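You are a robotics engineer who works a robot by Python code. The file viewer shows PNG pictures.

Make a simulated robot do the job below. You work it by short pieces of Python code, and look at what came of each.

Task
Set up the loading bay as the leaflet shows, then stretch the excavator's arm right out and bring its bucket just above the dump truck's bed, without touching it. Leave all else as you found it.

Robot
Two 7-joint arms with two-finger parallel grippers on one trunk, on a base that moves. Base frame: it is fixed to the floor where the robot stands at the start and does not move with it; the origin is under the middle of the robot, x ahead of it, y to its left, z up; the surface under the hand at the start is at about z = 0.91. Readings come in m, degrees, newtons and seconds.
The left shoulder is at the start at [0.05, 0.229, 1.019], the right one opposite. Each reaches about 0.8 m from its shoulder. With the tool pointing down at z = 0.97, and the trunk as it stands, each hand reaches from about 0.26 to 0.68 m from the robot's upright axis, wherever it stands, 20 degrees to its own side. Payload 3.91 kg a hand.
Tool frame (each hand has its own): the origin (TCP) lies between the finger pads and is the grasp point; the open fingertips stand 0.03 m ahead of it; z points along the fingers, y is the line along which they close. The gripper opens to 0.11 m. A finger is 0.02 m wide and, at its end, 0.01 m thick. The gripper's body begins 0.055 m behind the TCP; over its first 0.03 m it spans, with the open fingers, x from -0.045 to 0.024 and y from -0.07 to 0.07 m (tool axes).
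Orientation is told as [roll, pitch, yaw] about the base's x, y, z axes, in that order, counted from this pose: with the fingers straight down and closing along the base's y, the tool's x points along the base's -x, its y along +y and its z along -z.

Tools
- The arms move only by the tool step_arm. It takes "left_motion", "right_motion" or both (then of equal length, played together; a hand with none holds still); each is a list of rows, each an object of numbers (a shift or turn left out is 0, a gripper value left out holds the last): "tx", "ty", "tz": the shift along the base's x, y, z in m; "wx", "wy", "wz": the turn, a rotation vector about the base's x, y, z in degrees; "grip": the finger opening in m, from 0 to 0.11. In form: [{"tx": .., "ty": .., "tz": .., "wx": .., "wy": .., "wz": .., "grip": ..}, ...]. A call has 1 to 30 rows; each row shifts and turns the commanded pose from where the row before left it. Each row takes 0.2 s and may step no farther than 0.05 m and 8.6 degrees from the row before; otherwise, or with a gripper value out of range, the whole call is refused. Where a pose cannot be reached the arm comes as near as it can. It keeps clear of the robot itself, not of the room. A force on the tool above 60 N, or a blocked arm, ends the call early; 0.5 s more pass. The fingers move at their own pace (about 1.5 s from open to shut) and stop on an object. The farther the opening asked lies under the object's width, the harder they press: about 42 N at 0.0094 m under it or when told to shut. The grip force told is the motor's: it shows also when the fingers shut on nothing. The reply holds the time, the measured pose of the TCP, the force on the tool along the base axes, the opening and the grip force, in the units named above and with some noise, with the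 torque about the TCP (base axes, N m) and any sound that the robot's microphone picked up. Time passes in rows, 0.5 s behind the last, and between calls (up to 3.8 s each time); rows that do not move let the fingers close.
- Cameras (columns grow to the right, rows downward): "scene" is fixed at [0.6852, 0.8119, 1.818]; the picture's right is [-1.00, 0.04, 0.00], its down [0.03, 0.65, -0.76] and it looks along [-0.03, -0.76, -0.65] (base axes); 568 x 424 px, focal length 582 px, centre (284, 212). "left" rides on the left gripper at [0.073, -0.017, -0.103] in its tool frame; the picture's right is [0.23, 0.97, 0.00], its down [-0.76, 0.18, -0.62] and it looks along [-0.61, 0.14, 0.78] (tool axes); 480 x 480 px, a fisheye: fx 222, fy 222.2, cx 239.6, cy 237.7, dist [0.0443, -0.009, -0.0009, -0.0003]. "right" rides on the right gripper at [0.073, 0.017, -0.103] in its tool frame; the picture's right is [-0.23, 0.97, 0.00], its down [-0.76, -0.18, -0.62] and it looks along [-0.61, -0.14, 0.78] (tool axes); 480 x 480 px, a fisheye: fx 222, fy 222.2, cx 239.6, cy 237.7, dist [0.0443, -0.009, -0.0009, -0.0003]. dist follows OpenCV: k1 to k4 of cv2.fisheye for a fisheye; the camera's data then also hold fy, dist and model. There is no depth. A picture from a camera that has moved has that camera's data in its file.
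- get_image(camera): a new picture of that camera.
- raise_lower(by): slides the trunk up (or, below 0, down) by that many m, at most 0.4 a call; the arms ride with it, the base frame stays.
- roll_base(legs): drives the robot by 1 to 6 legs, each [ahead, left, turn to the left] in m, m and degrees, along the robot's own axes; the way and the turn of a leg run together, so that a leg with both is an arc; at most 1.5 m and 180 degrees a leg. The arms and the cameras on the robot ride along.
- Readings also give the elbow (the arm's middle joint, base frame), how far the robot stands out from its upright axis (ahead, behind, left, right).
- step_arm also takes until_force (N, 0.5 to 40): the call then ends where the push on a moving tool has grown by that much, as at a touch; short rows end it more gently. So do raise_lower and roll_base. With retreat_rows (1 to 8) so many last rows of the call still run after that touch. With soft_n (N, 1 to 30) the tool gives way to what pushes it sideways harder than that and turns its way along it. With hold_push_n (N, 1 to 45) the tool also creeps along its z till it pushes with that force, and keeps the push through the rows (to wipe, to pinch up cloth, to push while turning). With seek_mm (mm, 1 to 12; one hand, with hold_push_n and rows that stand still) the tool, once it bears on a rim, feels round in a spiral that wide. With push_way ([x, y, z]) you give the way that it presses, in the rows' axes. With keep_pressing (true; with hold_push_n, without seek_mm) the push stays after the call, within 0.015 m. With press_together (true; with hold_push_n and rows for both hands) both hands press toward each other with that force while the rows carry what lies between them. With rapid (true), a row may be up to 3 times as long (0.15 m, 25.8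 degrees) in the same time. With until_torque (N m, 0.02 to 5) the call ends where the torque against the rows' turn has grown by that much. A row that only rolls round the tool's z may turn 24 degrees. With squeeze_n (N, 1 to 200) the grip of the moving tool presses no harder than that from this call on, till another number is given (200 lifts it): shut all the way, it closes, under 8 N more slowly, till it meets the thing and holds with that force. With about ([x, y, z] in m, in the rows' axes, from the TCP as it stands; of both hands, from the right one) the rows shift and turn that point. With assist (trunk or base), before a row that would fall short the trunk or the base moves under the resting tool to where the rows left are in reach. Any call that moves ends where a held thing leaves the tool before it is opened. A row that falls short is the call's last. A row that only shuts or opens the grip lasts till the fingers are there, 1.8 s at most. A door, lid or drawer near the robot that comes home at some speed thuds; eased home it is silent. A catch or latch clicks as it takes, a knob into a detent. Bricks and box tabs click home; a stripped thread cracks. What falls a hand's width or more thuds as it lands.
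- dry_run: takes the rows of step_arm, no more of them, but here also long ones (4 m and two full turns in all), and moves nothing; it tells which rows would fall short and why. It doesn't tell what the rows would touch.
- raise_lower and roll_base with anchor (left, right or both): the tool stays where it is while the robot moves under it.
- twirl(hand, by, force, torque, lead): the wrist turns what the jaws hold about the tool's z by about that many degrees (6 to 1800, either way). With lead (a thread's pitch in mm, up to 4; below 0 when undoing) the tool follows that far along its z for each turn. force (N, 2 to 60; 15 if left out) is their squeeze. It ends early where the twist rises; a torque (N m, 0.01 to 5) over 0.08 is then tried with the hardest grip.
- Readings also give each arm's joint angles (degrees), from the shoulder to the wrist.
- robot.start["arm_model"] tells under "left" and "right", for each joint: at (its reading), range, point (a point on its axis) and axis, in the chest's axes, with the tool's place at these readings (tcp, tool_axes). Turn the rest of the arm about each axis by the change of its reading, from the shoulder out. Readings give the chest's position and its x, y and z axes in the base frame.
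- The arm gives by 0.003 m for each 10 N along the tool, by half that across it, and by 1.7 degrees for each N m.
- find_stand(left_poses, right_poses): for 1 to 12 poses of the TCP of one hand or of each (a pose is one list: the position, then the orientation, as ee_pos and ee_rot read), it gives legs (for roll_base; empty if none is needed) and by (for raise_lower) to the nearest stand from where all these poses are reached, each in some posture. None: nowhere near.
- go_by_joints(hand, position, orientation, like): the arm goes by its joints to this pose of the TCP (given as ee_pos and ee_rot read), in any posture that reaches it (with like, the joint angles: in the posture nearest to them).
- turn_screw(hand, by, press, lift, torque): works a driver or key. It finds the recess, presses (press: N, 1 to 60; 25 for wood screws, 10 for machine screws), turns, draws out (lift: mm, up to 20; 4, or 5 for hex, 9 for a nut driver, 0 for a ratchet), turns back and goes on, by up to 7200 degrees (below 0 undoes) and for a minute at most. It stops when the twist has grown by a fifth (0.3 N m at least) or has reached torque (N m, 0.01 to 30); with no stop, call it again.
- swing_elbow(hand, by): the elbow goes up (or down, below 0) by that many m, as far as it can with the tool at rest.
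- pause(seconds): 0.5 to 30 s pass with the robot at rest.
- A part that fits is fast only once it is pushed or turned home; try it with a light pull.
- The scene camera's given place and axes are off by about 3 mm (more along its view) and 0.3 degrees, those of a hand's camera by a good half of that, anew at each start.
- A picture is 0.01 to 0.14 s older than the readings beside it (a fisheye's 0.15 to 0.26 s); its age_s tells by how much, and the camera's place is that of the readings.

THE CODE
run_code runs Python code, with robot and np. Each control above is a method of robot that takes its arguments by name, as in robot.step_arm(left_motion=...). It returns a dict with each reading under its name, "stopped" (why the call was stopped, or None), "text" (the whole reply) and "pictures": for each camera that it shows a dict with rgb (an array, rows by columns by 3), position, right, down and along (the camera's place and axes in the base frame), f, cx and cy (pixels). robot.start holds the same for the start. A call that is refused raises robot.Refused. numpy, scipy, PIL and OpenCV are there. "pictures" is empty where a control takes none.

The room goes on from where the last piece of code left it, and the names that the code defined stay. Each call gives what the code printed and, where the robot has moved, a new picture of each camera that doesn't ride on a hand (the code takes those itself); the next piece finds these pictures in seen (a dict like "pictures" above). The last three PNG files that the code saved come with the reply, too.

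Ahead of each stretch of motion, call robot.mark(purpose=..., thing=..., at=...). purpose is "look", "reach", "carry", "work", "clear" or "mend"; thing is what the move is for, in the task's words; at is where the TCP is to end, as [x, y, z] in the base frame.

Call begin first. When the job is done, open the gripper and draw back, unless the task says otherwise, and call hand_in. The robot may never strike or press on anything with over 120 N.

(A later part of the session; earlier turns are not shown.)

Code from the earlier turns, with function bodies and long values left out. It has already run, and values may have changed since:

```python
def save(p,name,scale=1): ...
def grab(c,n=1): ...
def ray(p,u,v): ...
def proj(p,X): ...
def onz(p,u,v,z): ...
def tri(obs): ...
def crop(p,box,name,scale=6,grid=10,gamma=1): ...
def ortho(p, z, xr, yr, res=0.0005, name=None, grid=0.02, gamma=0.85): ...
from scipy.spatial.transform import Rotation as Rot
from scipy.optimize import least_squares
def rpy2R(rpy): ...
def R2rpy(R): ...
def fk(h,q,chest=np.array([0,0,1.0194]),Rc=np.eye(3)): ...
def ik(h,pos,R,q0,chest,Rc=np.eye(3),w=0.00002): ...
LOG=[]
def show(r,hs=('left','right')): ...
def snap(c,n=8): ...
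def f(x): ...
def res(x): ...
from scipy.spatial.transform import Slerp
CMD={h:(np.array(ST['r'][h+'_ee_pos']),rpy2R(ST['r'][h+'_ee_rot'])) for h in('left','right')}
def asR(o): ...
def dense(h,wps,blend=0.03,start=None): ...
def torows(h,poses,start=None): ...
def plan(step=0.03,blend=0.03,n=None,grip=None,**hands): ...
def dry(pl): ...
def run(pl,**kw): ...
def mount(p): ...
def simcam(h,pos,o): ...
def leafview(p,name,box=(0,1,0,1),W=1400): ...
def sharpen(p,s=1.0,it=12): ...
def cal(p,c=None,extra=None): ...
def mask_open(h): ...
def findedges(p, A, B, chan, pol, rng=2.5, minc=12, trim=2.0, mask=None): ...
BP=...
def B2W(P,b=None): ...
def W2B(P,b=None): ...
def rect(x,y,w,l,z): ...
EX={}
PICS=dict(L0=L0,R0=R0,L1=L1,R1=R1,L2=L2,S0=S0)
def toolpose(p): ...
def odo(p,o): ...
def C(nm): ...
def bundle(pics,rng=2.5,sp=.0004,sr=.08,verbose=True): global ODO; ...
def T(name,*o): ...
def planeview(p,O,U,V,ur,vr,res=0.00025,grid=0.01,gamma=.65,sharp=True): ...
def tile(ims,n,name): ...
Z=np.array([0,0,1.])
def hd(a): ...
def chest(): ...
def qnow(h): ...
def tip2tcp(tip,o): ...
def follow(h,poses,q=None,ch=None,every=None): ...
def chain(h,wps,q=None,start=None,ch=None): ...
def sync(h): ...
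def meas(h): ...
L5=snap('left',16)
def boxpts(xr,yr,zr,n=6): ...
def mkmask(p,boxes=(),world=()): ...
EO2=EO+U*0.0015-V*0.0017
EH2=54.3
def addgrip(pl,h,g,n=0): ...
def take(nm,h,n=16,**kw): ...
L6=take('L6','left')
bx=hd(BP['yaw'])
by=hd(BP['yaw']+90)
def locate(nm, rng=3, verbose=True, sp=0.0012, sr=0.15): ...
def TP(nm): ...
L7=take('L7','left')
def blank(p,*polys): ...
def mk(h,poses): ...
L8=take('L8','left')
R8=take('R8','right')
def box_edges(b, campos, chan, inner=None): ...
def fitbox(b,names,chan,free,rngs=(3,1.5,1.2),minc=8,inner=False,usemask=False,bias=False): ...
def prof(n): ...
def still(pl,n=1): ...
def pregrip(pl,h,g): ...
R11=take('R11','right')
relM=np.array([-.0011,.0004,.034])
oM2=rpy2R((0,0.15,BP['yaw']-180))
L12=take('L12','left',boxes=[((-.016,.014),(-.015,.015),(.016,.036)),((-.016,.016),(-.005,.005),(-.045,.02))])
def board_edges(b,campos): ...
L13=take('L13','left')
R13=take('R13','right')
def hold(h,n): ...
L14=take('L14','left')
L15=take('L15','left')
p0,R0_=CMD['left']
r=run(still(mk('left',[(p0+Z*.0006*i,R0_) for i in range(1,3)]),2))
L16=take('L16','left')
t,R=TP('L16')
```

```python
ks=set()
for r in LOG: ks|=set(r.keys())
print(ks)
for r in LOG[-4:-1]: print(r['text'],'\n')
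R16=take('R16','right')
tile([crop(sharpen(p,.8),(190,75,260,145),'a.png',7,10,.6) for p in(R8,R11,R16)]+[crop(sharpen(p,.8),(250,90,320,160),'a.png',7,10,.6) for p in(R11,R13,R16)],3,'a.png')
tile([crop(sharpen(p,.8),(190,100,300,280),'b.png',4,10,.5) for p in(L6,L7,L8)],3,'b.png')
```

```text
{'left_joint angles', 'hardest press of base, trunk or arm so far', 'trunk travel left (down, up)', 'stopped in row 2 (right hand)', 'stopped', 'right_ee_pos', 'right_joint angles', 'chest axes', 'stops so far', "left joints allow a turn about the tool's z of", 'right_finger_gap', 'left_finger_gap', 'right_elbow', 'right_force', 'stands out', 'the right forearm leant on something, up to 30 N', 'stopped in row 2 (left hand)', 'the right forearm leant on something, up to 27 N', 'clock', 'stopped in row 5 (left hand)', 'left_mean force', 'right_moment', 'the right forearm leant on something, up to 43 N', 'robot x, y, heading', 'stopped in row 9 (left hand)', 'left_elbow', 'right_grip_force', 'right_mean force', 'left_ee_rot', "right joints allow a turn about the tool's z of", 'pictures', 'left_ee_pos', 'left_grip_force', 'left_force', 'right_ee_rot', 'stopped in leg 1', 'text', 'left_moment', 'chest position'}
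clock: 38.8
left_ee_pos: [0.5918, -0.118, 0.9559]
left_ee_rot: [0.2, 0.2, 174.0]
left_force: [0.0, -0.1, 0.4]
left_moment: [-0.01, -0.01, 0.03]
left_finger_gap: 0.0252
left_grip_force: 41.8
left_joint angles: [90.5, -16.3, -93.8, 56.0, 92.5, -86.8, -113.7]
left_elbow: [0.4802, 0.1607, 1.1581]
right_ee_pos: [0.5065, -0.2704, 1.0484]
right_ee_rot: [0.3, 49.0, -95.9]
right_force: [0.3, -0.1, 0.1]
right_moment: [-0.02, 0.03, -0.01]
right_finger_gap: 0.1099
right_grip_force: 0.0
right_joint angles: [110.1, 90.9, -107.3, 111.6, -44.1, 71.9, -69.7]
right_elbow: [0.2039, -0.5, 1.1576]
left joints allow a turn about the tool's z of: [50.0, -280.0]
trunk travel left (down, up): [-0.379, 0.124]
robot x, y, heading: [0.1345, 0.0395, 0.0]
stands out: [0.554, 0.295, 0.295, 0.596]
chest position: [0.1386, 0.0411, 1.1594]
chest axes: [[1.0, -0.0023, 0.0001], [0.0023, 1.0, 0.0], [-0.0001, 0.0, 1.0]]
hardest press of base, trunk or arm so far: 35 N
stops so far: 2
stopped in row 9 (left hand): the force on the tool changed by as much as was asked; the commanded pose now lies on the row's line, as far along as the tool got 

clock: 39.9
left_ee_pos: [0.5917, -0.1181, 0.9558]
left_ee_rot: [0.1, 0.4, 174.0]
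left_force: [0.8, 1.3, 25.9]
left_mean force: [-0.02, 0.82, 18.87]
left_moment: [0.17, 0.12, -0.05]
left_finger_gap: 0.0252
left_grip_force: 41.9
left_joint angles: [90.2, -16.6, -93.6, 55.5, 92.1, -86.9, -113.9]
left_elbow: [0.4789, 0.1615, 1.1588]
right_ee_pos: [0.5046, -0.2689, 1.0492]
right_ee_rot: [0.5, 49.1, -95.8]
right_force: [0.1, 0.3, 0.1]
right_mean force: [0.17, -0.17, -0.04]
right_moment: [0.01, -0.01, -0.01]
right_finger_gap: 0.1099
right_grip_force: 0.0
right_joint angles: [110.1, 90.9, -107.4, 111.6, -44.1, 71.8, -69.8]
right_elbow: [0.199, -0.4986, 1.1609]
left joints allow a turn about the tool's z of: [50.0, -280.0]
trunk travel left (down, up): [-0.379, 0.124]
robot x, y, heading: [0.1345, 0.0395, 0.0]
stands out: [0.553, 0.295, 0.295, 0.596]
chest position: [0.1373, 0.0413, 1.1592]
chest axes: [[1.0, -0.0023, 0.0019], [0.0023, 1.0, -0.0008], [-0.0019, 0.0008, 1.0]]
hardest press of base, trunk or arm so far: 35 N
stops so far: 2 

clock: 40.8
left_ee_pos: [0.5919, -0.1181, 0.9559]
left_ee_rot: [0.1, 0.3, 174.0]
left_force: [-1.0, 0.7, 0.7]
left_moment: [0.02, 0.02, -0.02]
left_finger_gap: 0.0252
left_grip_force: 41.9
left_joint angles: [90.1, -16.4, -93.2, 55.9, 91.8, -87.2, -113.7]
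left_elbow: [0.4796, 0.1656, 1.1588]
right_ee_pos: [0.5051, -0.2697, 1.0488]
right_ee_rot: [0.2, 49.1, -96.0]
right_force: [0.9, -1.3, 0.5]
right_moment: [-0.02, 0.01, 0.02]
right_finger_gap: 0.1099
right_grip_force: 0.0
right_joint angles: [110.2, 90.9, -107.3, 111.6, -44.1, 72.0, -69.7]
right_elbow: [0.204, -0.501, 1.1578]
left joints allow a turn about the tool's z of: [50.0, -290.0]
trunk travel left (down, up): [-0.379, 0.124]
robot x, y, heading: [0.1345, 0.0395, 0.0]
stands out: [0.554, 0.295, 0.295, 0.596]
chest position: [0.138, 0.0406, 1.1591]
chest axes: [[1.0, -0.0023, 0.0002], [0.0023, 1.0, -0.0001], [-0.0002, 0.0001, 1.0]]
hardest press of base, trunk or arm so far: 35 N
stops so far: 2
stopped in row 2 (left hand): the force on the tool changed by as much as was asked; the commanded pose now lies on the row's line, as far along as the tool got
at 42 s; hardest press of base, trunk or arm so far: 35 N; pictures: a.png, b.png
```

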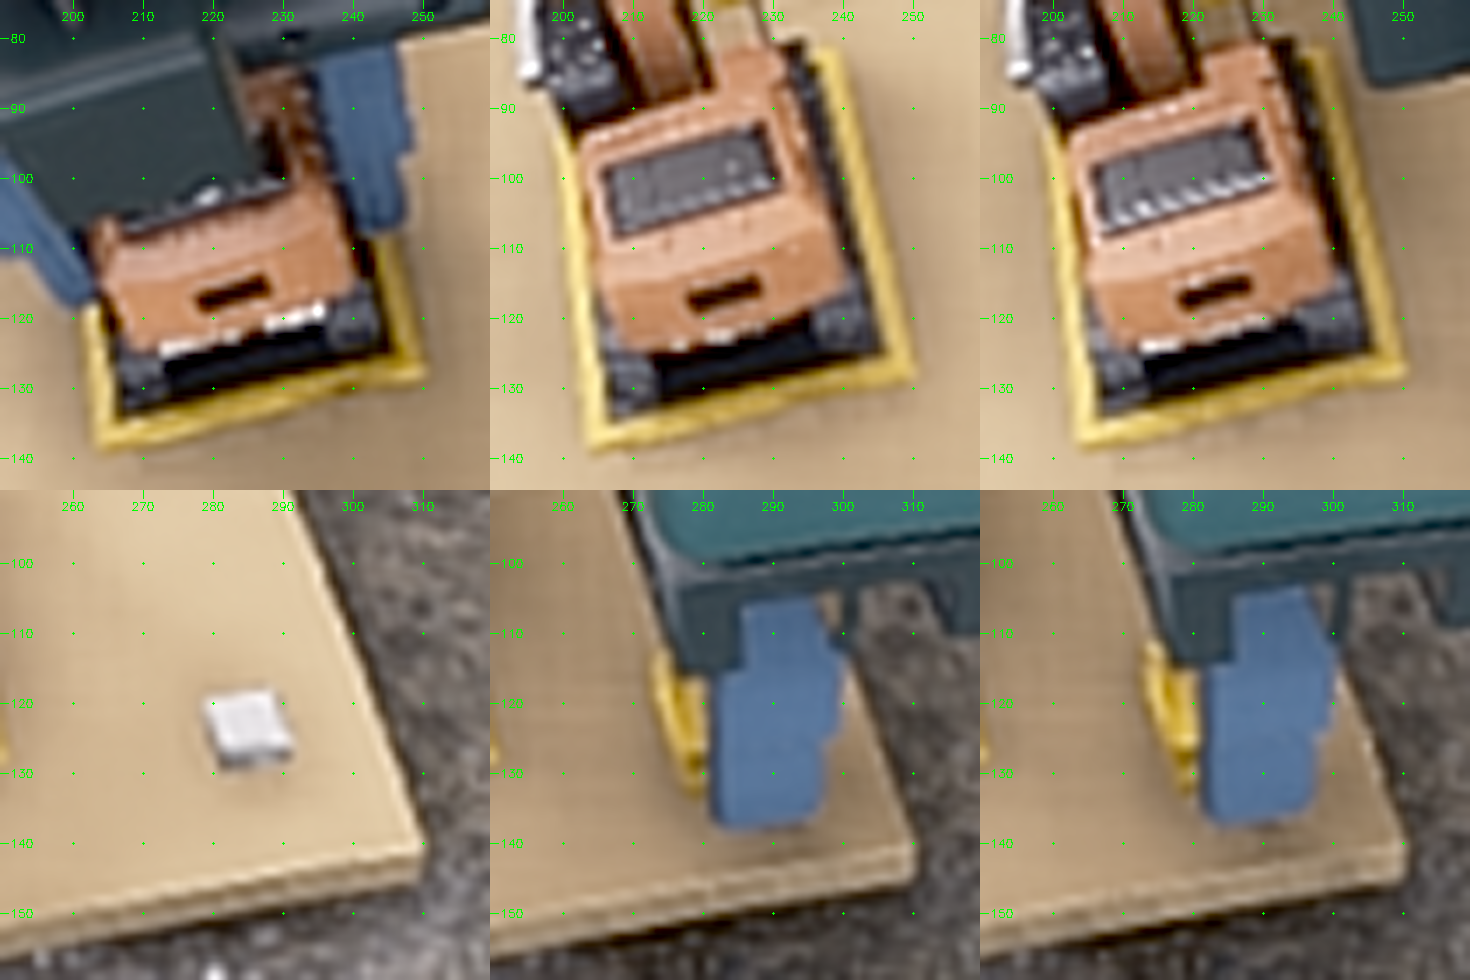

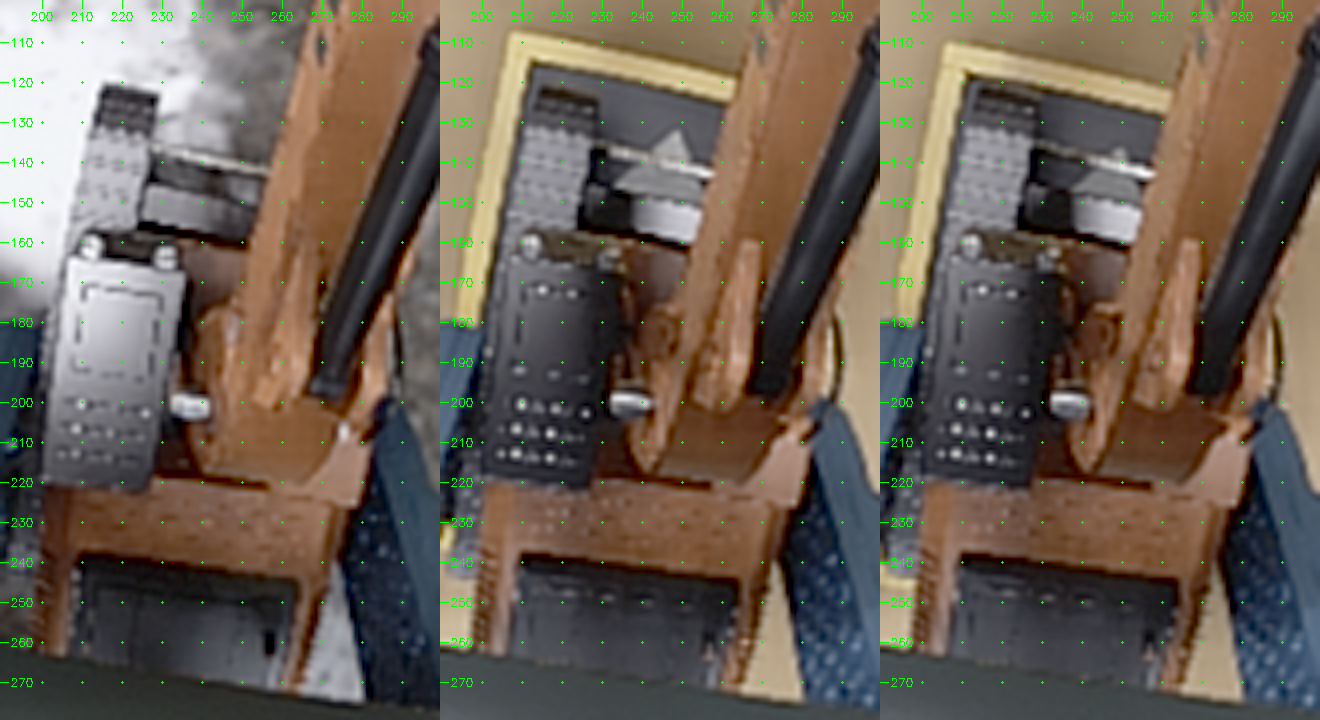

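```python
p0,R0_=CMD['left'];d=-0.0011*bx+0.0005*by
r=run(mk('left',[(p0+d,R0_)]))
r=run(hold('left',9),hold_push_n=38)
L17=take('L17','left');L17['mask']=L12['mask'];locate('L17');t,R=TP('L17');print('mast bottom in board',(W2B(t+R@relM)-[BP['sx'],BP['sy'],0])*1000)
tile([crop(sharpen(p,.8),(195,150,300,260),'a.png',6,10,.7) for p in(L14,L17)],2,'a.png')
```

```text
t 42.3 stopped: None chest [0.1382, 0.0405, 1.1593]
  left [0.5911, -0.1179, 0.956] [0.2, 0.2, 173.9] F [-0.4, -0.7, -0.4] M [-0.02, 0.01, 0.01] gap 0.0252 41.9 q [90.2, -16.2, -93.1, 56.3, 91.8, -87.3, -113.5]
  >> left joints allow a turn about the tool's z of: [50.0, -280.0]
  >> hardest press of base, trunk or arm so far: 35 N
  >> stops so far: 2
  err mm [-0.   0.4 -0.5] deg [-0.02 -0.02 -0.04]
t 44.2 stopped: None chest [0.1364, 0.041, 1.1596]
  left [0.5896, -0.1175, 0.9562] [0.1, 0.4, 173.8] F [0.5, 2.2, 35.8] M [0.23, 0.17, 0.01] gap 0.0252 42.4 q [89.7, -16.6, -92.9, 55.5, 91.2, -87.3, -113.9]
  >> left joints allow a turn about the tool's z of: [50.0, -280.0]
  >> hardest press of base, trunk or arm so far: 35 N
  >> stops so far: 2
L17 631 med 0.18 bias 0.13 tool [ 0.5912 -0.1191  0.956 ] [  0.45   0.06 173.97] vs reading [ 1.2 -2.5  0.7]
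mast bottom in board [ 0.4551 -0.6578  1.1189]
at 44 s; hardest press of base, trunk or arm so far: 35 N; pictures: scene, a.png
```

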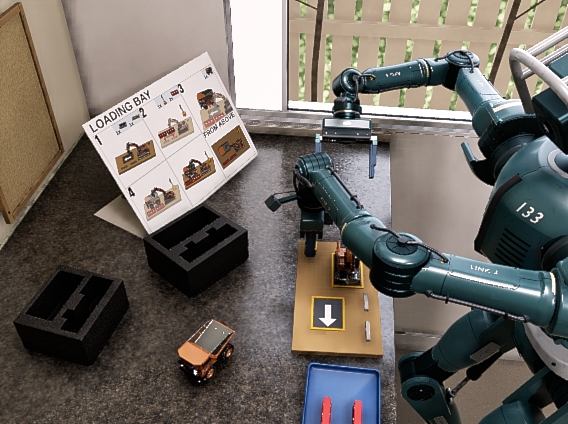

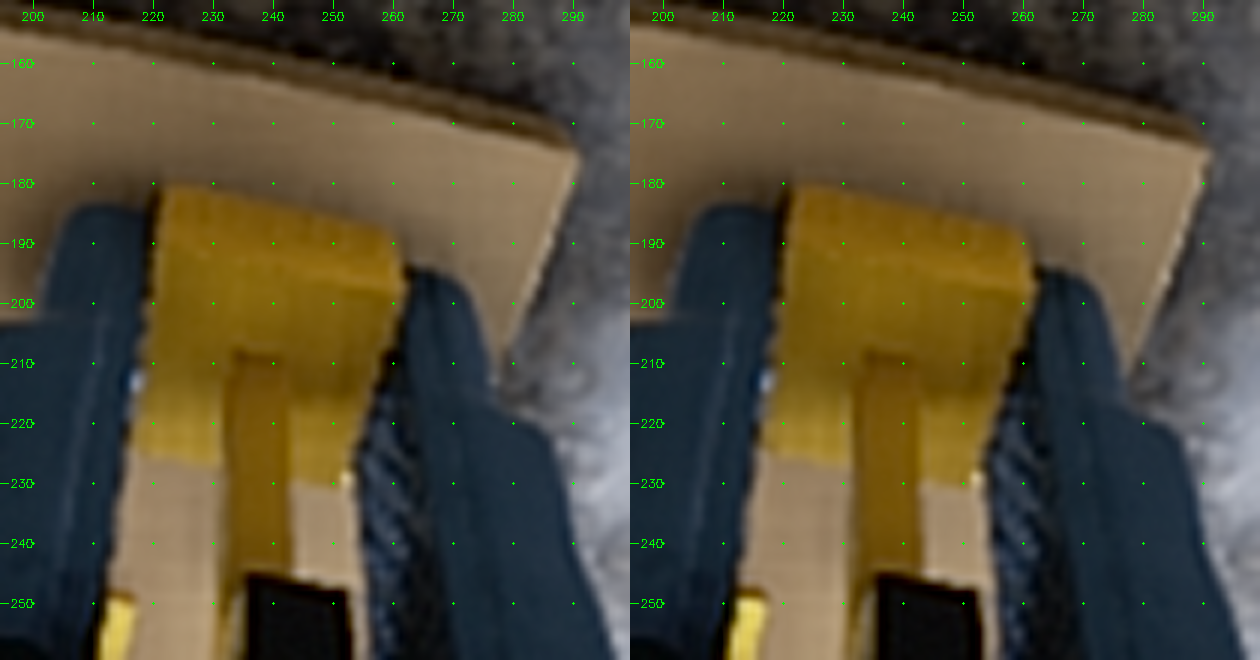

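```python
CMD['left']=(np.array([0.5908,-0.1183,0.956]),oM2)
p0=CMD['left'][0]
up=p0+Z*.10+by*.035
robot.mark(purpose='clear',thing='light mast',at=list(up))
pl=plan(step=0.025,blend=.015,left=[(p0+Z*.088,oM2),(up,(0,0,-180))])
rows,poses=pl['left'];rows[:0]=[{'tx':0.0},{'tx':0.0},{'grip':0.042}];poses[:0]=[CMD['left']]*3
print(np.array([p for p,R in poses]).round(3))
run(pl)
L18=take('L18','left',30);R18=take('R18','right');S18=take('S18','scene')
save(L18,'l.png',2);crop(sharpen(R18,.8),(170,0,330,175),'a.png',6,10,.7);
```

```text
[[ 0.591 -0.118  0.956]
 [ 0.591 -0.118  0.956]
 [ 0.591 -0.118  0.956]
 [ 0.591 -0.118  0.974]
 [ 0.591 -0.118  0.998]
 [ 0.591 -0.118  1.023]
 [ 0.591 -0.113  1.044]
 [ 0.594 -0.092  1.053]
 [ 0.594 -0.083  1.056]]
t 47.0 stopped: None chest [0.1383, 0.0397, 1.1595]
  left [0.5937, -0.0833, 1.0398] [0.3, 0.1, 179.9] F [-1.8, 0.4, 0.3] M [0.04, -0.01, 0.04] gap 0.0422 0.2 q [97.8, -9.3, -87.0, 63.6, 96.1, -94.7, -106.6]
  >> left joints allow a turn about the tool's z of: [60.0, -280.0]
  >> hardest press of base, trunk or arm so far: 35 N
  >> stops so far: 2
  err mm [ -1.3   1.  -17.9] deg [-0.17 -0.06 -0.07]
at 47 s; hardest press of base, trunk or arm so far: 35 N; pictures: scene, l.png, a.png
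```

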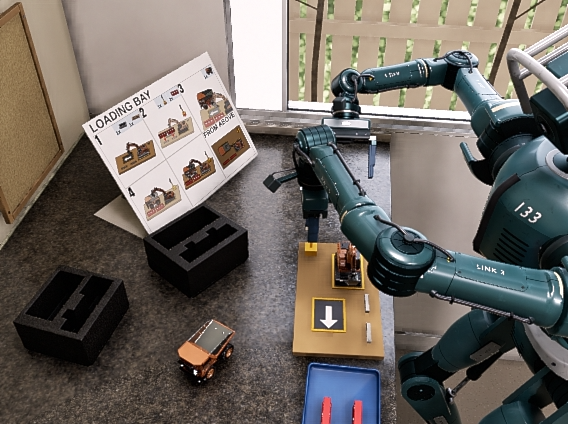

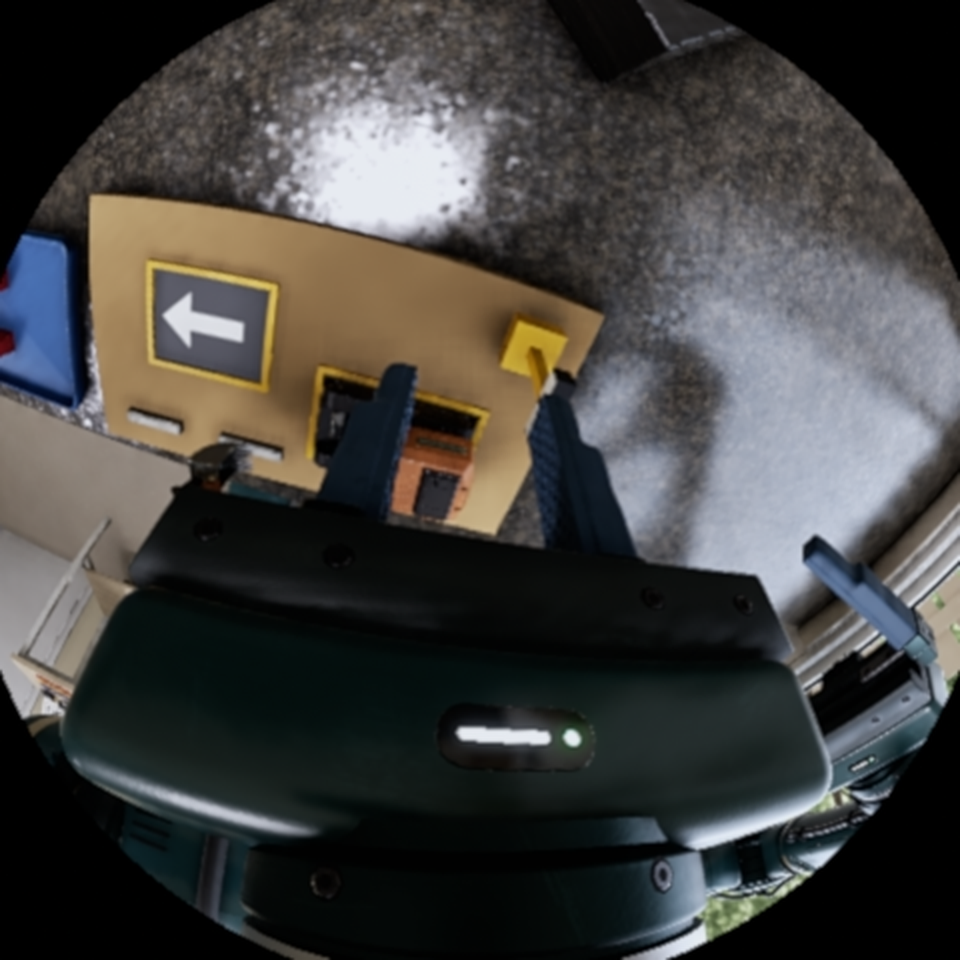

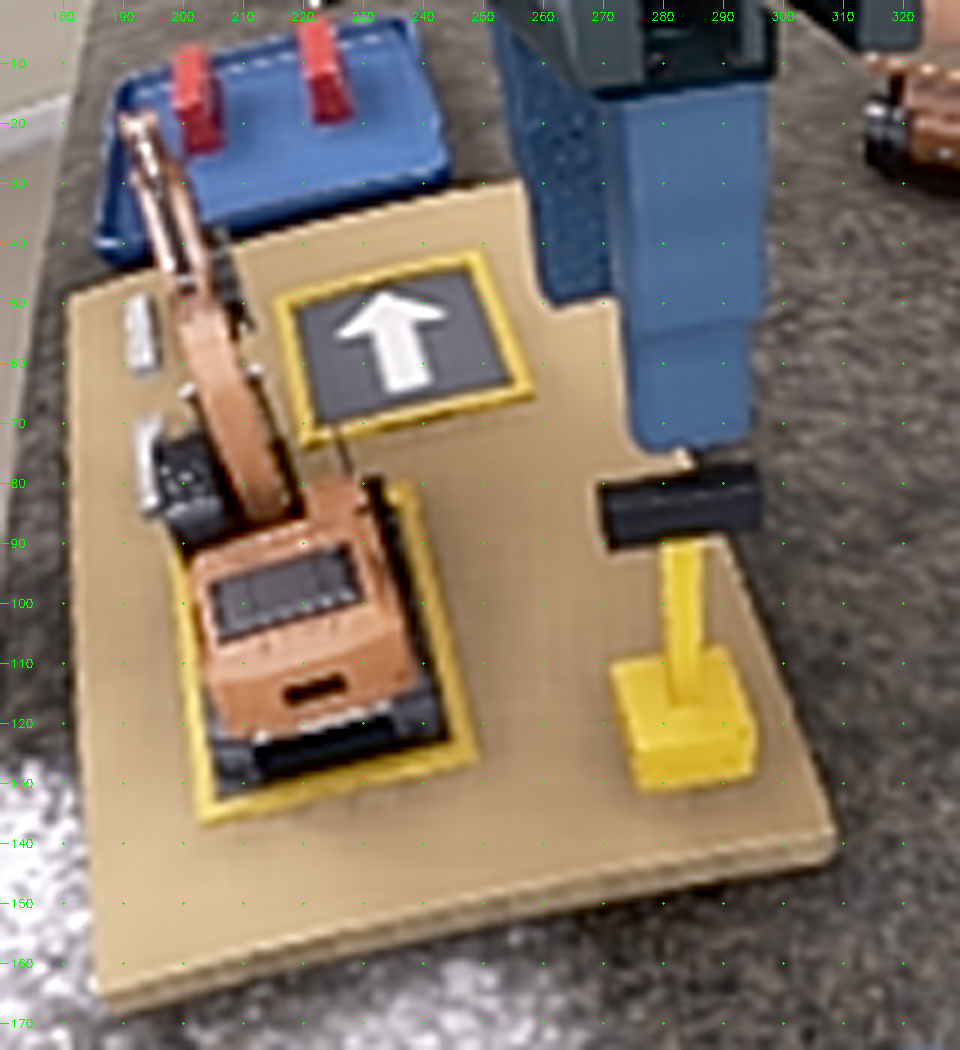

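```python
BP_OLD=dict(BP)
def refit_board(names,rngs=(5,2.5,1.5),sp=.0007,sr=.1):
    global bx,by
    se=np.r_[[sp]*3,[np.radians(sr)]*3,.3]
    for rg in rngs:
        OB=[]
        for nm in names:
            q=C(nm);A,Cc,meta=board_edges(BP,q['position']);o=[]
            for i in range(len(A)):
                for t,u,n in findedges(q,A[i],Cc[i],meta[i][0],meta[i][1],rg if q['cam']!='scene' else min(rg,2.5),mask=q.get('mask'),minc=10): o.append((i,t,*u,*n,meta[i][2]))
            o=np.array(o);i=o[:,0].astype(int);OB.append((o,W2B(A[i]+o[:,1:2]*(Cc[i]-A[i]))))
        def res(x,rep=False):
            b=dict(BP,x=x[0],y=x[1],yaw=x[2]);r=[]
            for j,nm in enumerate(names):
                e=x[3+7*j:10+7*j];o,X=OB[j];sc=PICS[nm]['cam']=='scene'
                d=((proj(cal(PICS[nm],extra=EX['S0'] if sc else e[:6]),B2W(X,b))-o[:,2:4])*o[:,4:6]).sum(1)-e[6]*((o[:,6]==1)|(o[:,6]==3))
                if rep: print(nm,len(d),'med %.2f'%np.median(abs(d)),(e[:3]*1000).round(1))
                r+=[np.sign(d)*np.sqrt(np.log1p((d/.4)**2))*.4/.6,e/se]
            return np.concatenate(r)
        s=least_squares(res,np.r_[BP['x'],BP['y'],BP['yaw'],np.concatenate([np.r_[EX.get(n,np.zeros(6)),0] for n in names])],x_scale='jac')
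        BP.update(x=float(s.x[0]),y=float(s.x[1]),yaw=float(s.x[2]))
        for j,nm in enumerate(names): EX[nm]=EX['S0'] if PICS[nm]['cam']=='scene' else s.x[3+7*j:9+7*j]
    res(s.x,True);print('board',s.x[:3]);bx=hd(BP['yaw']);by=hd(BP['yaw']+90)
blank(L18,[(158,190),(240,205),(240,262),(158,245)],[(250,155),(286,165),(292,200),(262,220)],[(92,218),(128,218),(128,250),(85,250)])
blank(R18,[(186,15),(200,15),(220,72),(232,70),(246,122),(207,133),(194,85),(198,60)],[(250,0),(300,0),(298,133),(273,133),(266,55),(256,50)])
S18['mask']=np.ones((424,568),np.uint8);blank(S18,[(300,150),(320,150),(322,256),(300,256)],[(333,200),(420,200),(420,300),(378,290),(362,286),(334,286)])
EX['S18']=EX['S0'];BP['y']+=.003;BP['x']-=.001
refit_board(['L18','R18','S18']);print(BP_OLD['x'],BP_OLD['y'],BP_OLD['yaw'])
OS=B2W([BP['sx'],BP['sy'],0])
tile([planeview(C(n),OS+Z*z,bx,by,(-.035,.035),(-.04,.03),.00016,.005) for n in('L18','R18') for z in(0,.016,.075)],3,'a.png')
```

```text
L18 865 med 0.19 [ 2.2  1.1 -1.1]
R18 465 med 0.10 [ 0.1 -0.4  0.1]
S18 477 med 0.10 [0. 0. 0.]
board [ 0.544   0.0086 -5.7987]
0.5448871242785843 0.004261332355401396 -5.945642070056254
at 47 s; hardest press of base, trunk or arm so far: 35 N; pictures: a.png
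```

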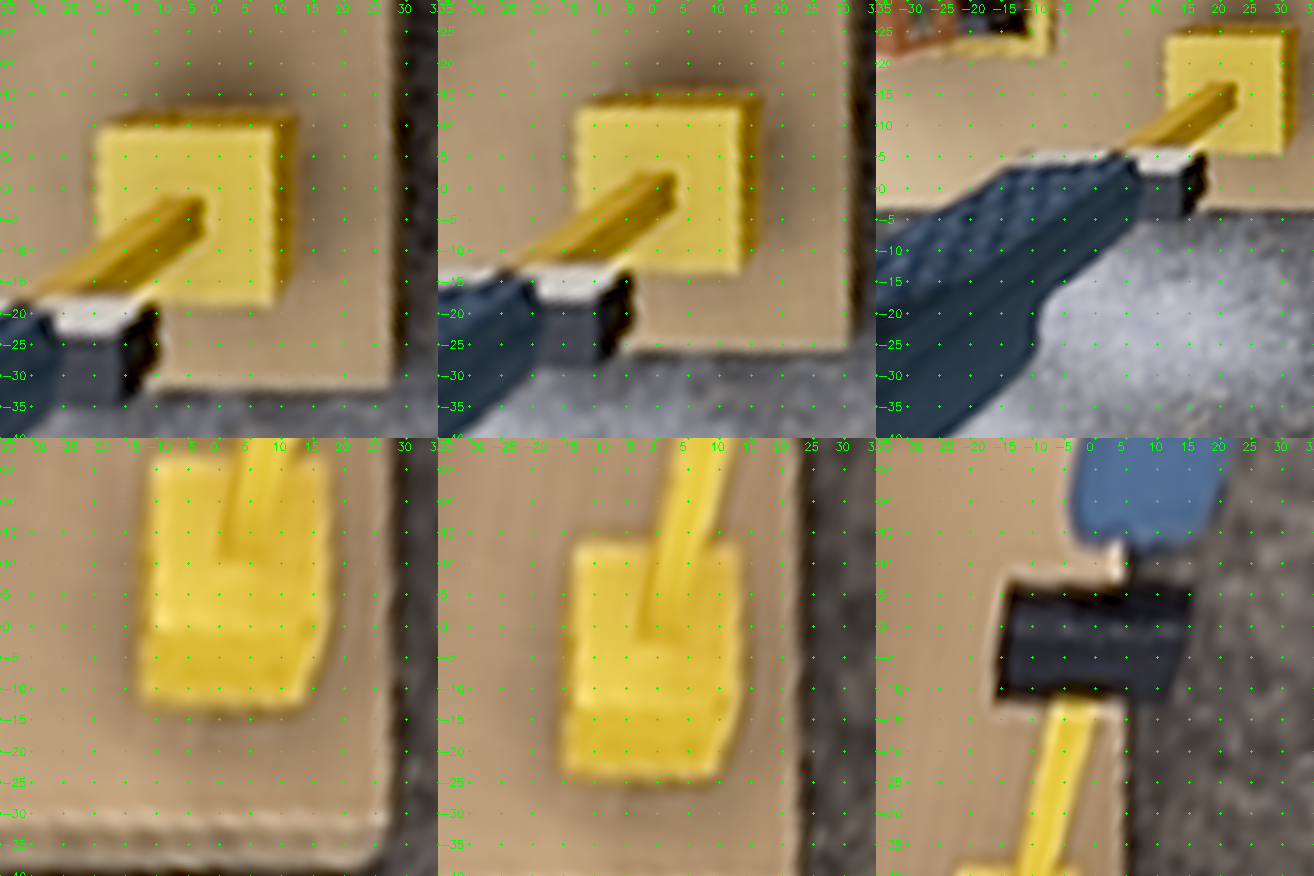

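```python
CMD['left']=(np.array([0.5935,-0.0828,1.039]),rpy2R((0.2,0.05,179.9)))
# excavator frames (origin, heading) as seen in each picture
def EF(nm):
    if nm in('L0','R0','L1','R1','L2','S0','L3','L4','L5','R3','R4','R5'): return np.r_[EO2[:2],0.9085],EH2
    b=BP_OLD if int(nm[1:])<18 else BP
    return B2W([b['ex'],b['ey']+.0005,.001],b),b['yaw']+90
def CE(nm):
    q=dict(C(nm));o,h=EF(nm);R=np.stack([hd(h),hd(h+90),Z],1)
    q['position']=R.T@(q['position']-o)
    for k in('right','down','along'):q[k]=R.T@q[k]
    return q
locate.__defaults__=(3,False,.0012,.15)
tile([planeview(CE(n),[0,-.001,0],hd(3.5),Z,(-.02,.11),(.02,.135),.00025) for n in('L2','L5','L8','L12','L18','S0')],3,'a.png')
tile([crop(sharpen(L5,.8),(235,0,335,200),'b.png',6,10,.6),crop(sharpen(L8,.8),(225,0,365,200),'b.png',6,10,.6)],2,'b.png')
tile([crop(sharpen(L12,.8),(15,265,85,365),'c.png',9,10,.5),crop(sharpen(L18,.8),(75,180,145,280),'c.png',9,10,.5)],2,'c.png')
```

```text
at 47 s; hardest press of base, trunk or arm so far: 35 N; pictures: a.png, b.png, c.png
```

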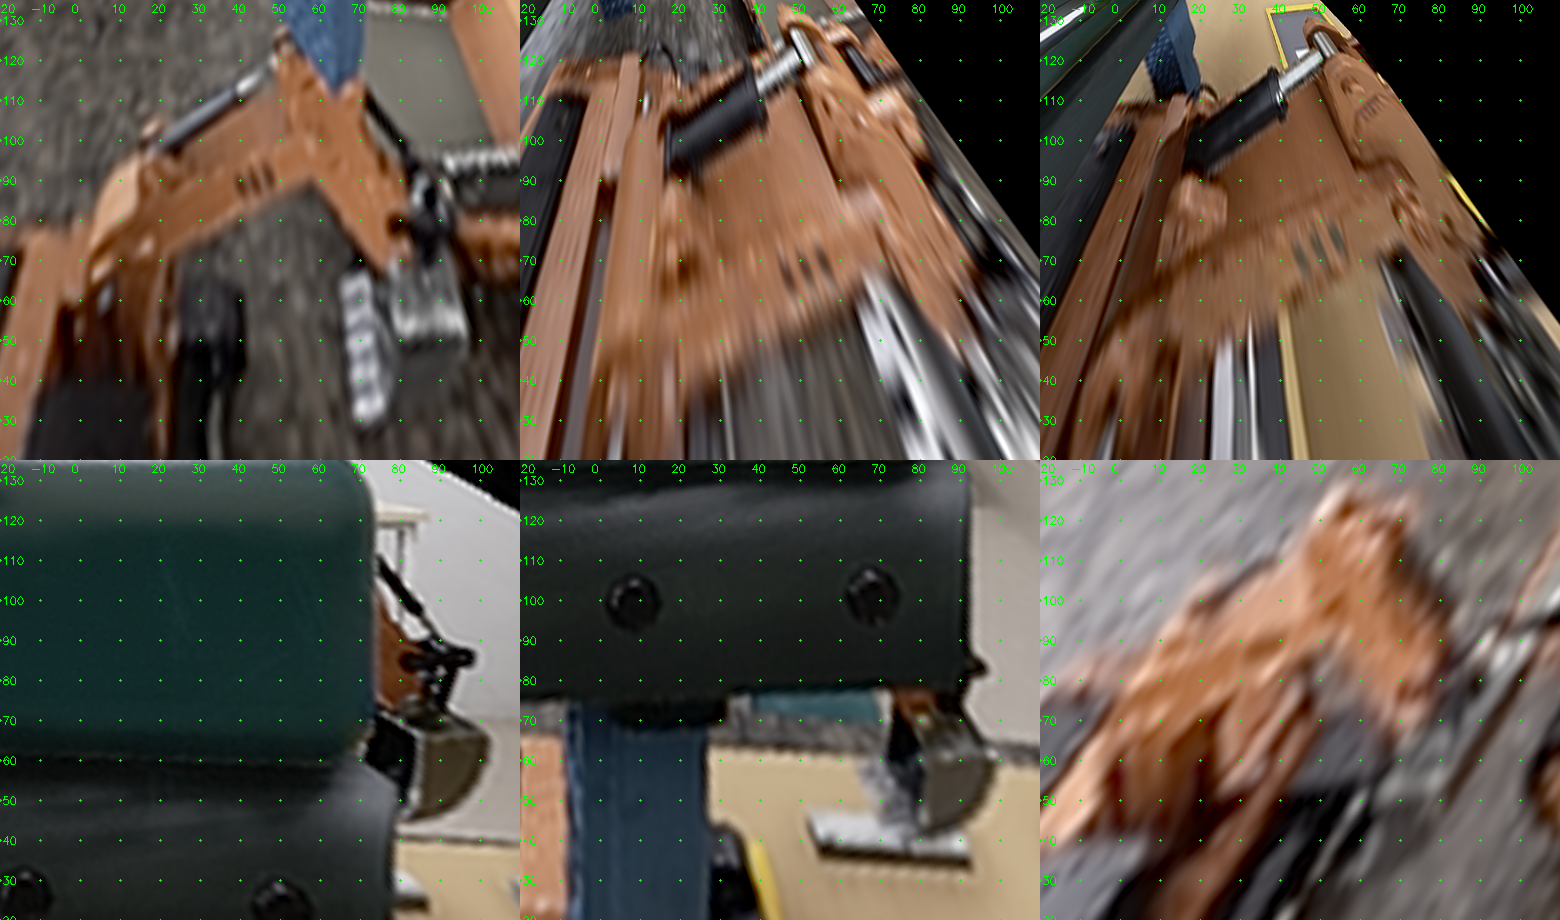

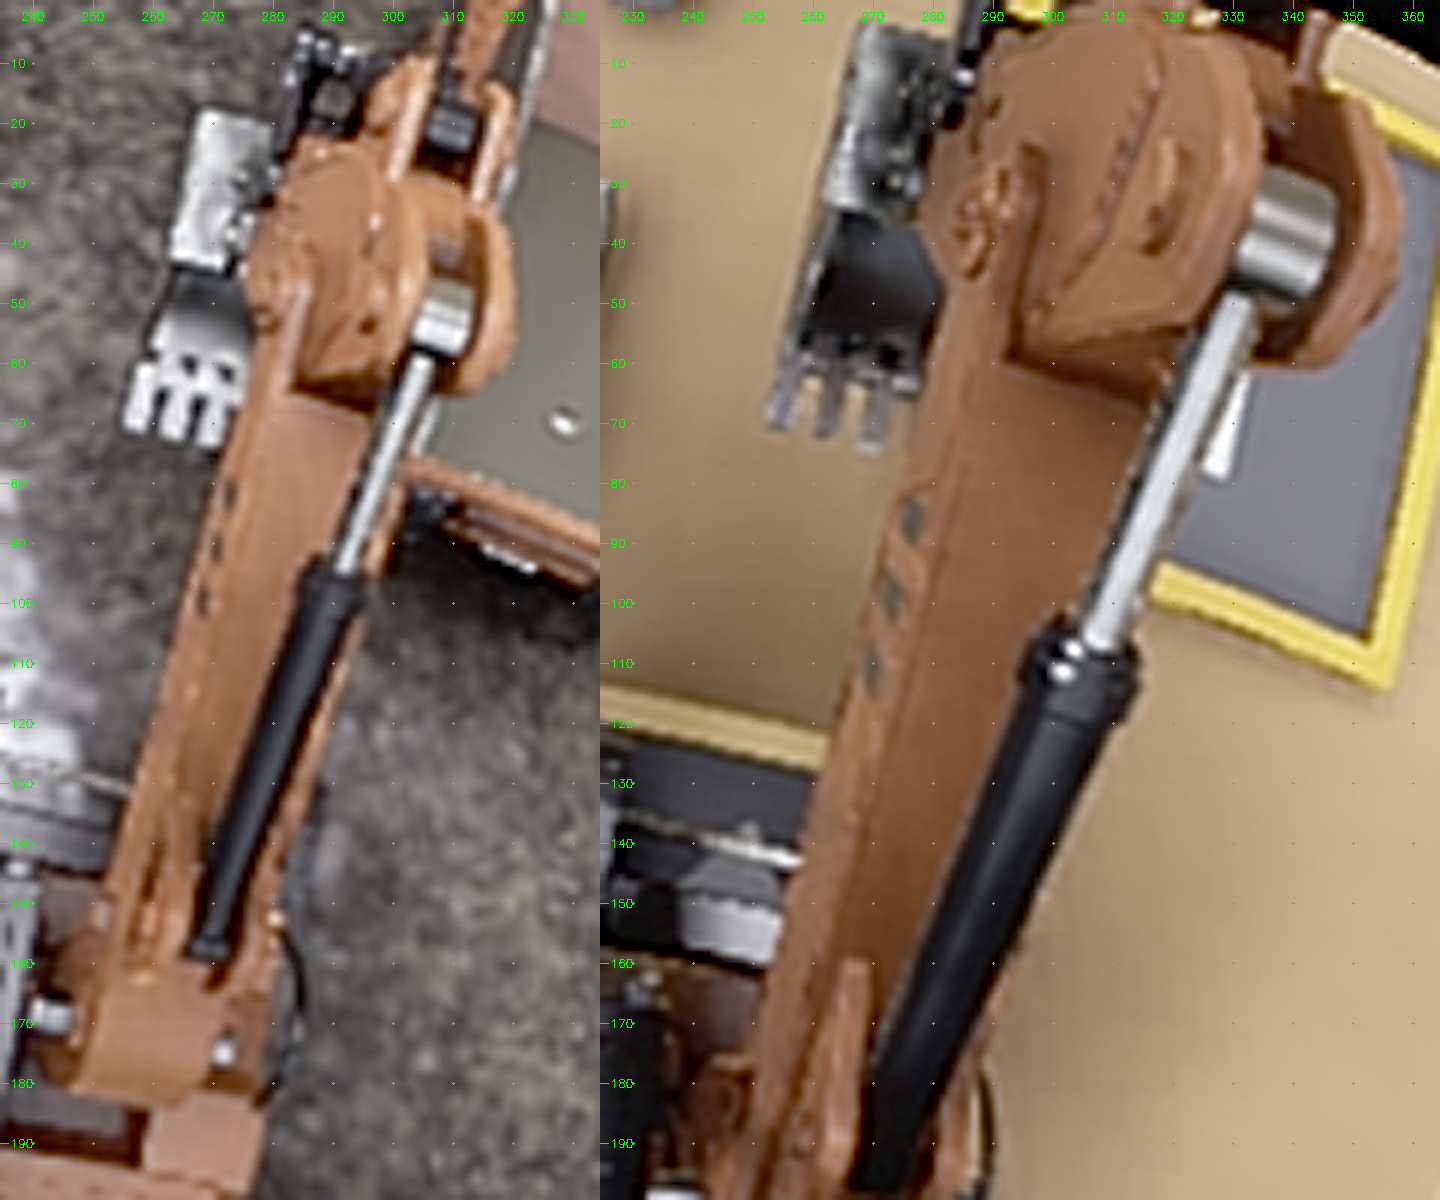

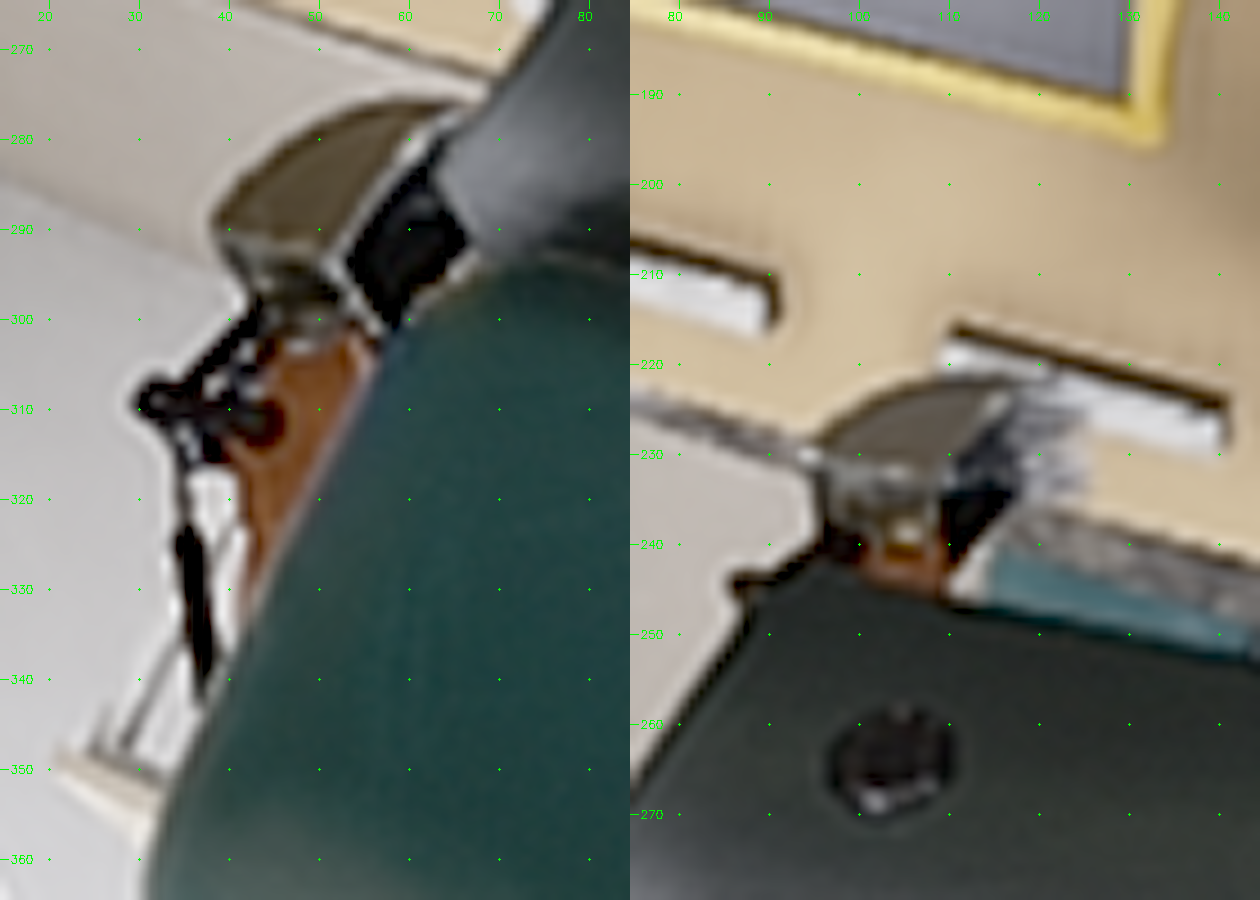

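```python
KE={}
def TE(name,*o):
    X,e=tri([(CE(n),u,v) for n,u,v in o]);print(name,(X*1000).round(1),'err',[np.abs(x).max() for x in e]);KE[name]=X
TE('toothL',('L2',300.3,171.7),('L5',256.7,71.5),('L8',254,71.5),('L18',124.5,235))
TE('bTLB',('L2',313,176),('L5',263,43.5),('L8',262.5,34.5),('L12',57.5,302))
TE('bTLF',('L2',327.7,170),('L5',267.5,17.7),('L8',267,3))
TE('bTRB',('L12',51.5,293.5),('L18',108.5,233))
TE('bTRF',('L12',38,290.5),('L18',94.7,230),('S0',231,335))
TE('hingeL',('L2',306,202.5),('L5',281,48),('L8',288.5,35))
TE('eye',('L5',308,52),('L8',338.5,38.5),('L2',303,217.5))
TE('pinL',('L5',243,168.5),('L2',254,201.5),('L8',237,200),('R18',200.5,64.3))
TE('pinR',('L5',271.7,175),('R18',212,61.3))
TE('cylbase',('L5',269,157.5),('L8',271,197),('L2',267.5,216))
TE('cylend',('L5',291,97),('L8',306,110),('L2',290,216.5))
TE('link',('L12',31.5,309),('L18',87,244.5),('L5',287,7))
TE('mark',('L2',290.5,202.5),('L5',270.3,90),('L8',273,98))
TE('bcyl',('L5',309.5,20),('S0',242,309))
```

```text
toothL [66.6 10.8 49.7] err [np.float64(0.8), np.float64(1.0), np.float64(1.4), np.float64(1.4)]
bTLB [77.  11.3 68.3] err [np.float64(1.5), np.float64(2.3), np.float64(0.4), np.float64(2.5)]
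bTLF [92.2 13.7 69.8] err [np.float64(0.4), np.float64(0.5), np.float64(1.7)]
bTRB [75.8 -6.7 71.8] err [np.float64(0.2), np.float64(0.2)]
bTRF [92.2 -4.4 71.3] err [np.float64(0.6), np.float64(0.8), np.float64(0.2)]
hingeL [ 56.8   8.  108.2] err [np.float64(0.4), np.float64(0.3), np.float64(1.6)]
eye [ 50.1   3.  124. ] err [np.float64(2.4), np.float64(5.8), np.float64(1.5)]
pinL [ 8.7  7.3 76.9] err [np.float64(1.0), np.float64(0.8), np.float64(1.1), np.float64(0.3)]
pinR [ 8.7 -7.7 77. ] err [np.float64(0.4), np.float64(0.1)]
cylbase [17.4  0.1 98.2] err [np.float64(1.2), np.float64(1.7), np.float64(1.0)]
cylend [ 39.1   1.  111.6] err [np.float64(0.8), np.float64(2.1), np.float64(0.3)]
link [95.2  6.  83.7] err [np.float64(2.4), np.float64(1.1), np.float64(3.2)]
mark [43.5  6.1 96.7] err [np.float64(0.1), np.float64(0.5), np.float64(0.8)]
bcyl [ 65.5   2.7 118.9] err [np.float64(1.2), np.float64(0.2)]
at 47 s; hardest press of base, trunk or arm so far: 35 N; pictures: none, as the robot has not moved
```

```python
def handboxes(g,h='left'):
    g=g/2;B={}
    for s,n in((-1,'m'),(1,'p')):
        B['tip'+n]=((-.01,.01),sorted((s*g,s*(g+.010))),(.003,.03));B['fing'+n]=((-.0115,.0115),sorted((s*g,s*(g+.0165))),(-.055,.003))
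    cy=-.017 if h=='left' else .017
    B.update(body=((-.045,.024),(-.07,.07),(-.085,-.055)),box=((-.062,-.02),(-.04,.01),(-.115,-.062)),upper=((-.032,.032),(-.08,.08),(-.12,-.072)),wrist=((-.048,.048),(-.048,.048),(-.25,-.11)),cam=((.055,.105),(cy-.022,cy+.022),(-.14,-.088)))
    return B
def clear(P,t,R,g,h='left',skip=()):
    L=(P-t)@R;out={}
    for k,b in handboxes(g,h).items():
        if k in skip: continue
        b=np.array(b);d=np.maximum(b[:,0]-L,L-b[:,1]);out[k]=float((np.linalg.norm(np.maximum(d,0),axis=1)+np.minimum(d.max(1),0)).min())
    return out
def fmt(c,n=3): return {k:round(v*1000,1) for k,v in sorted(c.items(),key=lambda kv:kv[1])[:n]}
def outline(poly,hw,step=2.):
    P=[];poly=np.array(poly,float)
    for a,b in zip(poly,np.roll(poly,-1,0)):
        for t in np.linspace(0,1,int(np.linalg.norm(b-a)/step)+2):
            for v in(-hw,0,hw): P.append((*(a+t*(b-a)),v))
    return np.array(P)
BOOM=outline([(3,35),(2,75),(8,92),(17,101),(50,126),(58,104),(22,84),(15,70),(14,35)],6)
STICK=outline([(47,126),(53,128),(66,122),(86,96),(98,85),(90,72),(78,70),(53,104)],5)
BUCK=outline([(76,71),(93,71),(92,62),(85,53),(76,49),(66,49),(75,52)],9.3)
def arm2w(P,slew=3.3):
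    o,h=EF('L99');return o+hd(h+90)*(-.0007)+(P[:,0:1]*hd(h+slew)+P[:,2:3]*hd(h+slew+90)+P[:,1:2]*Z)/1000
ARM=arm2w(np.vstack([BOOM,STICK,BUCK]))
for tilt in(20,25,30,35):
    for off in(0,.006,.012):
        R=rpy2R((0,-tilt,BP['yaw']-90));tip=B2W([BP['rx'],BP['r1']+off,.0115+.01*np.sin(np.radians(tilt))]);t=tip-.03*R[:,2]
        print(tilt,off,'seat',fmt(clear(ARM,t,R,.012),2),'hover',fmt(clear(ARM,t+Z*.011,R,.012),2),'open',fmt(clear(ARM,t,R,.022),2))
```

```text
20 0 seat {'body': -1.3, 'fingp': 0.5} hover {'fingp': -0.5, 'body': 4.6} open {'body': -1.3, 'fingp': 0.5}
20 0.006 seat {'body': 2.8, 'fingp': 6.1} hover {'fingp': 2.4, 'tipp': 8.6} open {'body': 2.8, 'fingp': 6.1}
20 0.012 seat {'body': 7.4, 'fingp': 11.8} hover {'fingp': 8.0, 'tipp': 12.3} open {'body': 7.4, 'fingp': 11.8}
25 0 seat {'fingp': 4.2, 'body': 5.6} hover {'fingp': -0.5, 'tipp': 6.9} open {'fingp': 4.2, 'body': 5.6}
25 0.006 seat {'fingp': 9.6, 'body': 10.3} hover {'fingp': 5.0, 'tipp': 9.7} open {'fingp': 9.6, 'body': 10.3}
25 0.012 seat {'body': 15.0, 'fingp': 15.1} hover {'fingp': 10.4, 'tipp': 13.6} open {'body': 15.0, 'fingp': 15.1}
30 0 seat {'fingp': 7.6, 'body': 12.7} hover {'fingp': 2.1, 'tipp': 7.6} open {'fingp': 7.6, 'tipp': 11.6}
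30 0.006 seat {'fingp': 12.8, 'tipp': 17.2} hover {'fingp': 7.3, 'tipp': 11.0} open {'fingp': 12.8, 'tipp': 16.0}
30 0.012 seat {'fingp': 18.0, 'tipp': 21.6} hover {'fingp': 12.5, 'tipp': 15.3} open {'fingp': 18.0, 'tipp': 20.7}
35 0 seat {'fingp': 10.9, 'tipp': 14.5} hover {'fingp': 4.6, 'tipp': 8.8} open {'fingp': 10.9, 'tipp': 13.1}
35 0.006 seat {'fingp': 15.8, 'tipp': 18.9} hover {'fingp': 9.5, 'tipp': 12.5} open {'fingp': 15.8, 'tipp': 17.8}
35 0.012 seat {'fingp': 20.7, 'tipp': 23.3} hover {'fingp': 14.6, 'tipp': 17.0} open {'fingp': 20.6, 'tipp': 22.5}
at 47 s; hardest press of base, trunk or arm so far: 35 N; pictures: none, as the robot has not moved
```

```python
def pathclear(P,pl,h,g,skip=()):
    best={}
    prev=CMD[h]
    for p,R in pl[h][1]:
        for s in(.33,.66,1):
            Rs=Slerp([0,1],Rot.from_matrix([prev[1],R]))(s).as_matrix()
            for k,v in clear(P,prev[0]+s*(p-prev[0]),Rs,g,h,skip).items(): best[k]=min(best.get(k,9),v)
        prev=(p,R)
    return fmt(best)
MAST=B2W(boxpts((BP['sx']-.016,BP['sx']+.016),(BP['sy']-.005,BP['sy']+.005),(0,.077),8))
oBar=rpy2R((0,-30,-99.4));cB1=np.array([0.543,0.2958,0.911]);cB2=np.array([0.5952,0.2877,0.911])
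gB=tip2tcp(cB1+hd(80.6)*.010+Z*.0165,oBar)
robot.mark(purpose='reach',thing='first barrier',at=list(gB))
pl=plan(step=0.033,blend=.035,left=[((0.60,0.06,1.08),(0,-8,-150)),(gB-oBar[:,2]*.06,oBar),(gB,oBar)],grip={'left':(0.03,3)})
print(pathclear(np.vstack([ARM,MAST]),pl,'left',.042));follow('left',pl['left'][1],every=5)
print(np.array([p+.03*R[:,2] for p,R in pl['left'][1]]).round(3)[-8:])
BARS=np.vstack([c+boxpts((-.006,.006),(-.032,.032),(0,.024),10)@np.stack([hd(-9.4),hd(80.6),Z]) for c in(cB1,cB2)])
print(pathclear(BARS,pl,'left',.03))
run(still(pl))
L19=take('L19','left');save(L19,'l.png',2)
t,R=TP('L19');print(t+.03*R[:,2]-cB1)
tile([planeview(C('L19'),cB1+Z*z,hd(-9.4),hd(80.6),(-.03,.065),(-.045,.045),.00015,.005) for z in(0,.024)],2,'b.png')
```

```text
{'tipp': 12.4, 'fingp': 39.4, 'tipm': 51.8}
   0 [ 0.594 -0.07   1.043] [  98.   -7.  -87.   66.   97.  -95. -104.] 0.0 0.0 elbow [0.49 0.21 1.2 ]
   5 [0.596 0.081 1.074] [ 98.  21. -83.  85. 106. -98. -79.] 0.0 0.0 elbow [0.48 0.36 1.2 ]
   10 [0.571 0.238 1.034] [ 90.  54. -80. 102. 111. -90. -70.] 0.0 0.0 elbow [0.38 0.51 1.16]
   15 [0.549 0.33  0.97 ] [ 80.  73. -83. 104. 115. -78. -72.] 0.0 0.0 elbow [0.3  0.56 1.14]
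   17 [0.547 0.32  0.953] [ 79.  72. -84. 105. 114. -75. -72.] 0.0 0.0 elbow [0.3  0.56 1.14]
[[0.566 0.228 1.006]
 [0.561 0.258 0.999]
 [0.557 0.288 0.991]
 [0.552 0.315 0.983]
 [0.549 0.324 0.965]
 [0.546 0.315 0.944]
 [0.545 0.308 0.932]
 [0.545 0.306 0.928]]
{'tipp': 9.0, 'tipm': 9.0, 'fingm': 13.6}
t 50.9 stopped: None chest [0.1383, 0.0397, 1.1599]
  left [0.5468, 0.3203, 0.9504] [-0.5, -30.2, -99.4] F [-0.1, 0.6, -0.5] M [0.0, 0.0, -0.04] gap 0.0299 0.1 q [75.4, 72.3, -80.7, 104.8, 113.2, -76.0, -71.3]
  >> left joints allow a turn about the tool's z of: [100.0, -240.0]
  >> hardest press of base, trunk or arm so far: 35 N
  >> stops so far: 2
  err mm [-1.9 -1.9 -3.4] deg [-0.22  0.39 -0.05]
[-0.0005  0.0079  0.0131]
at 51 s; hardest press of base, trunk or arm so far: 35 N; pictures: scene, l.png, b.png
```

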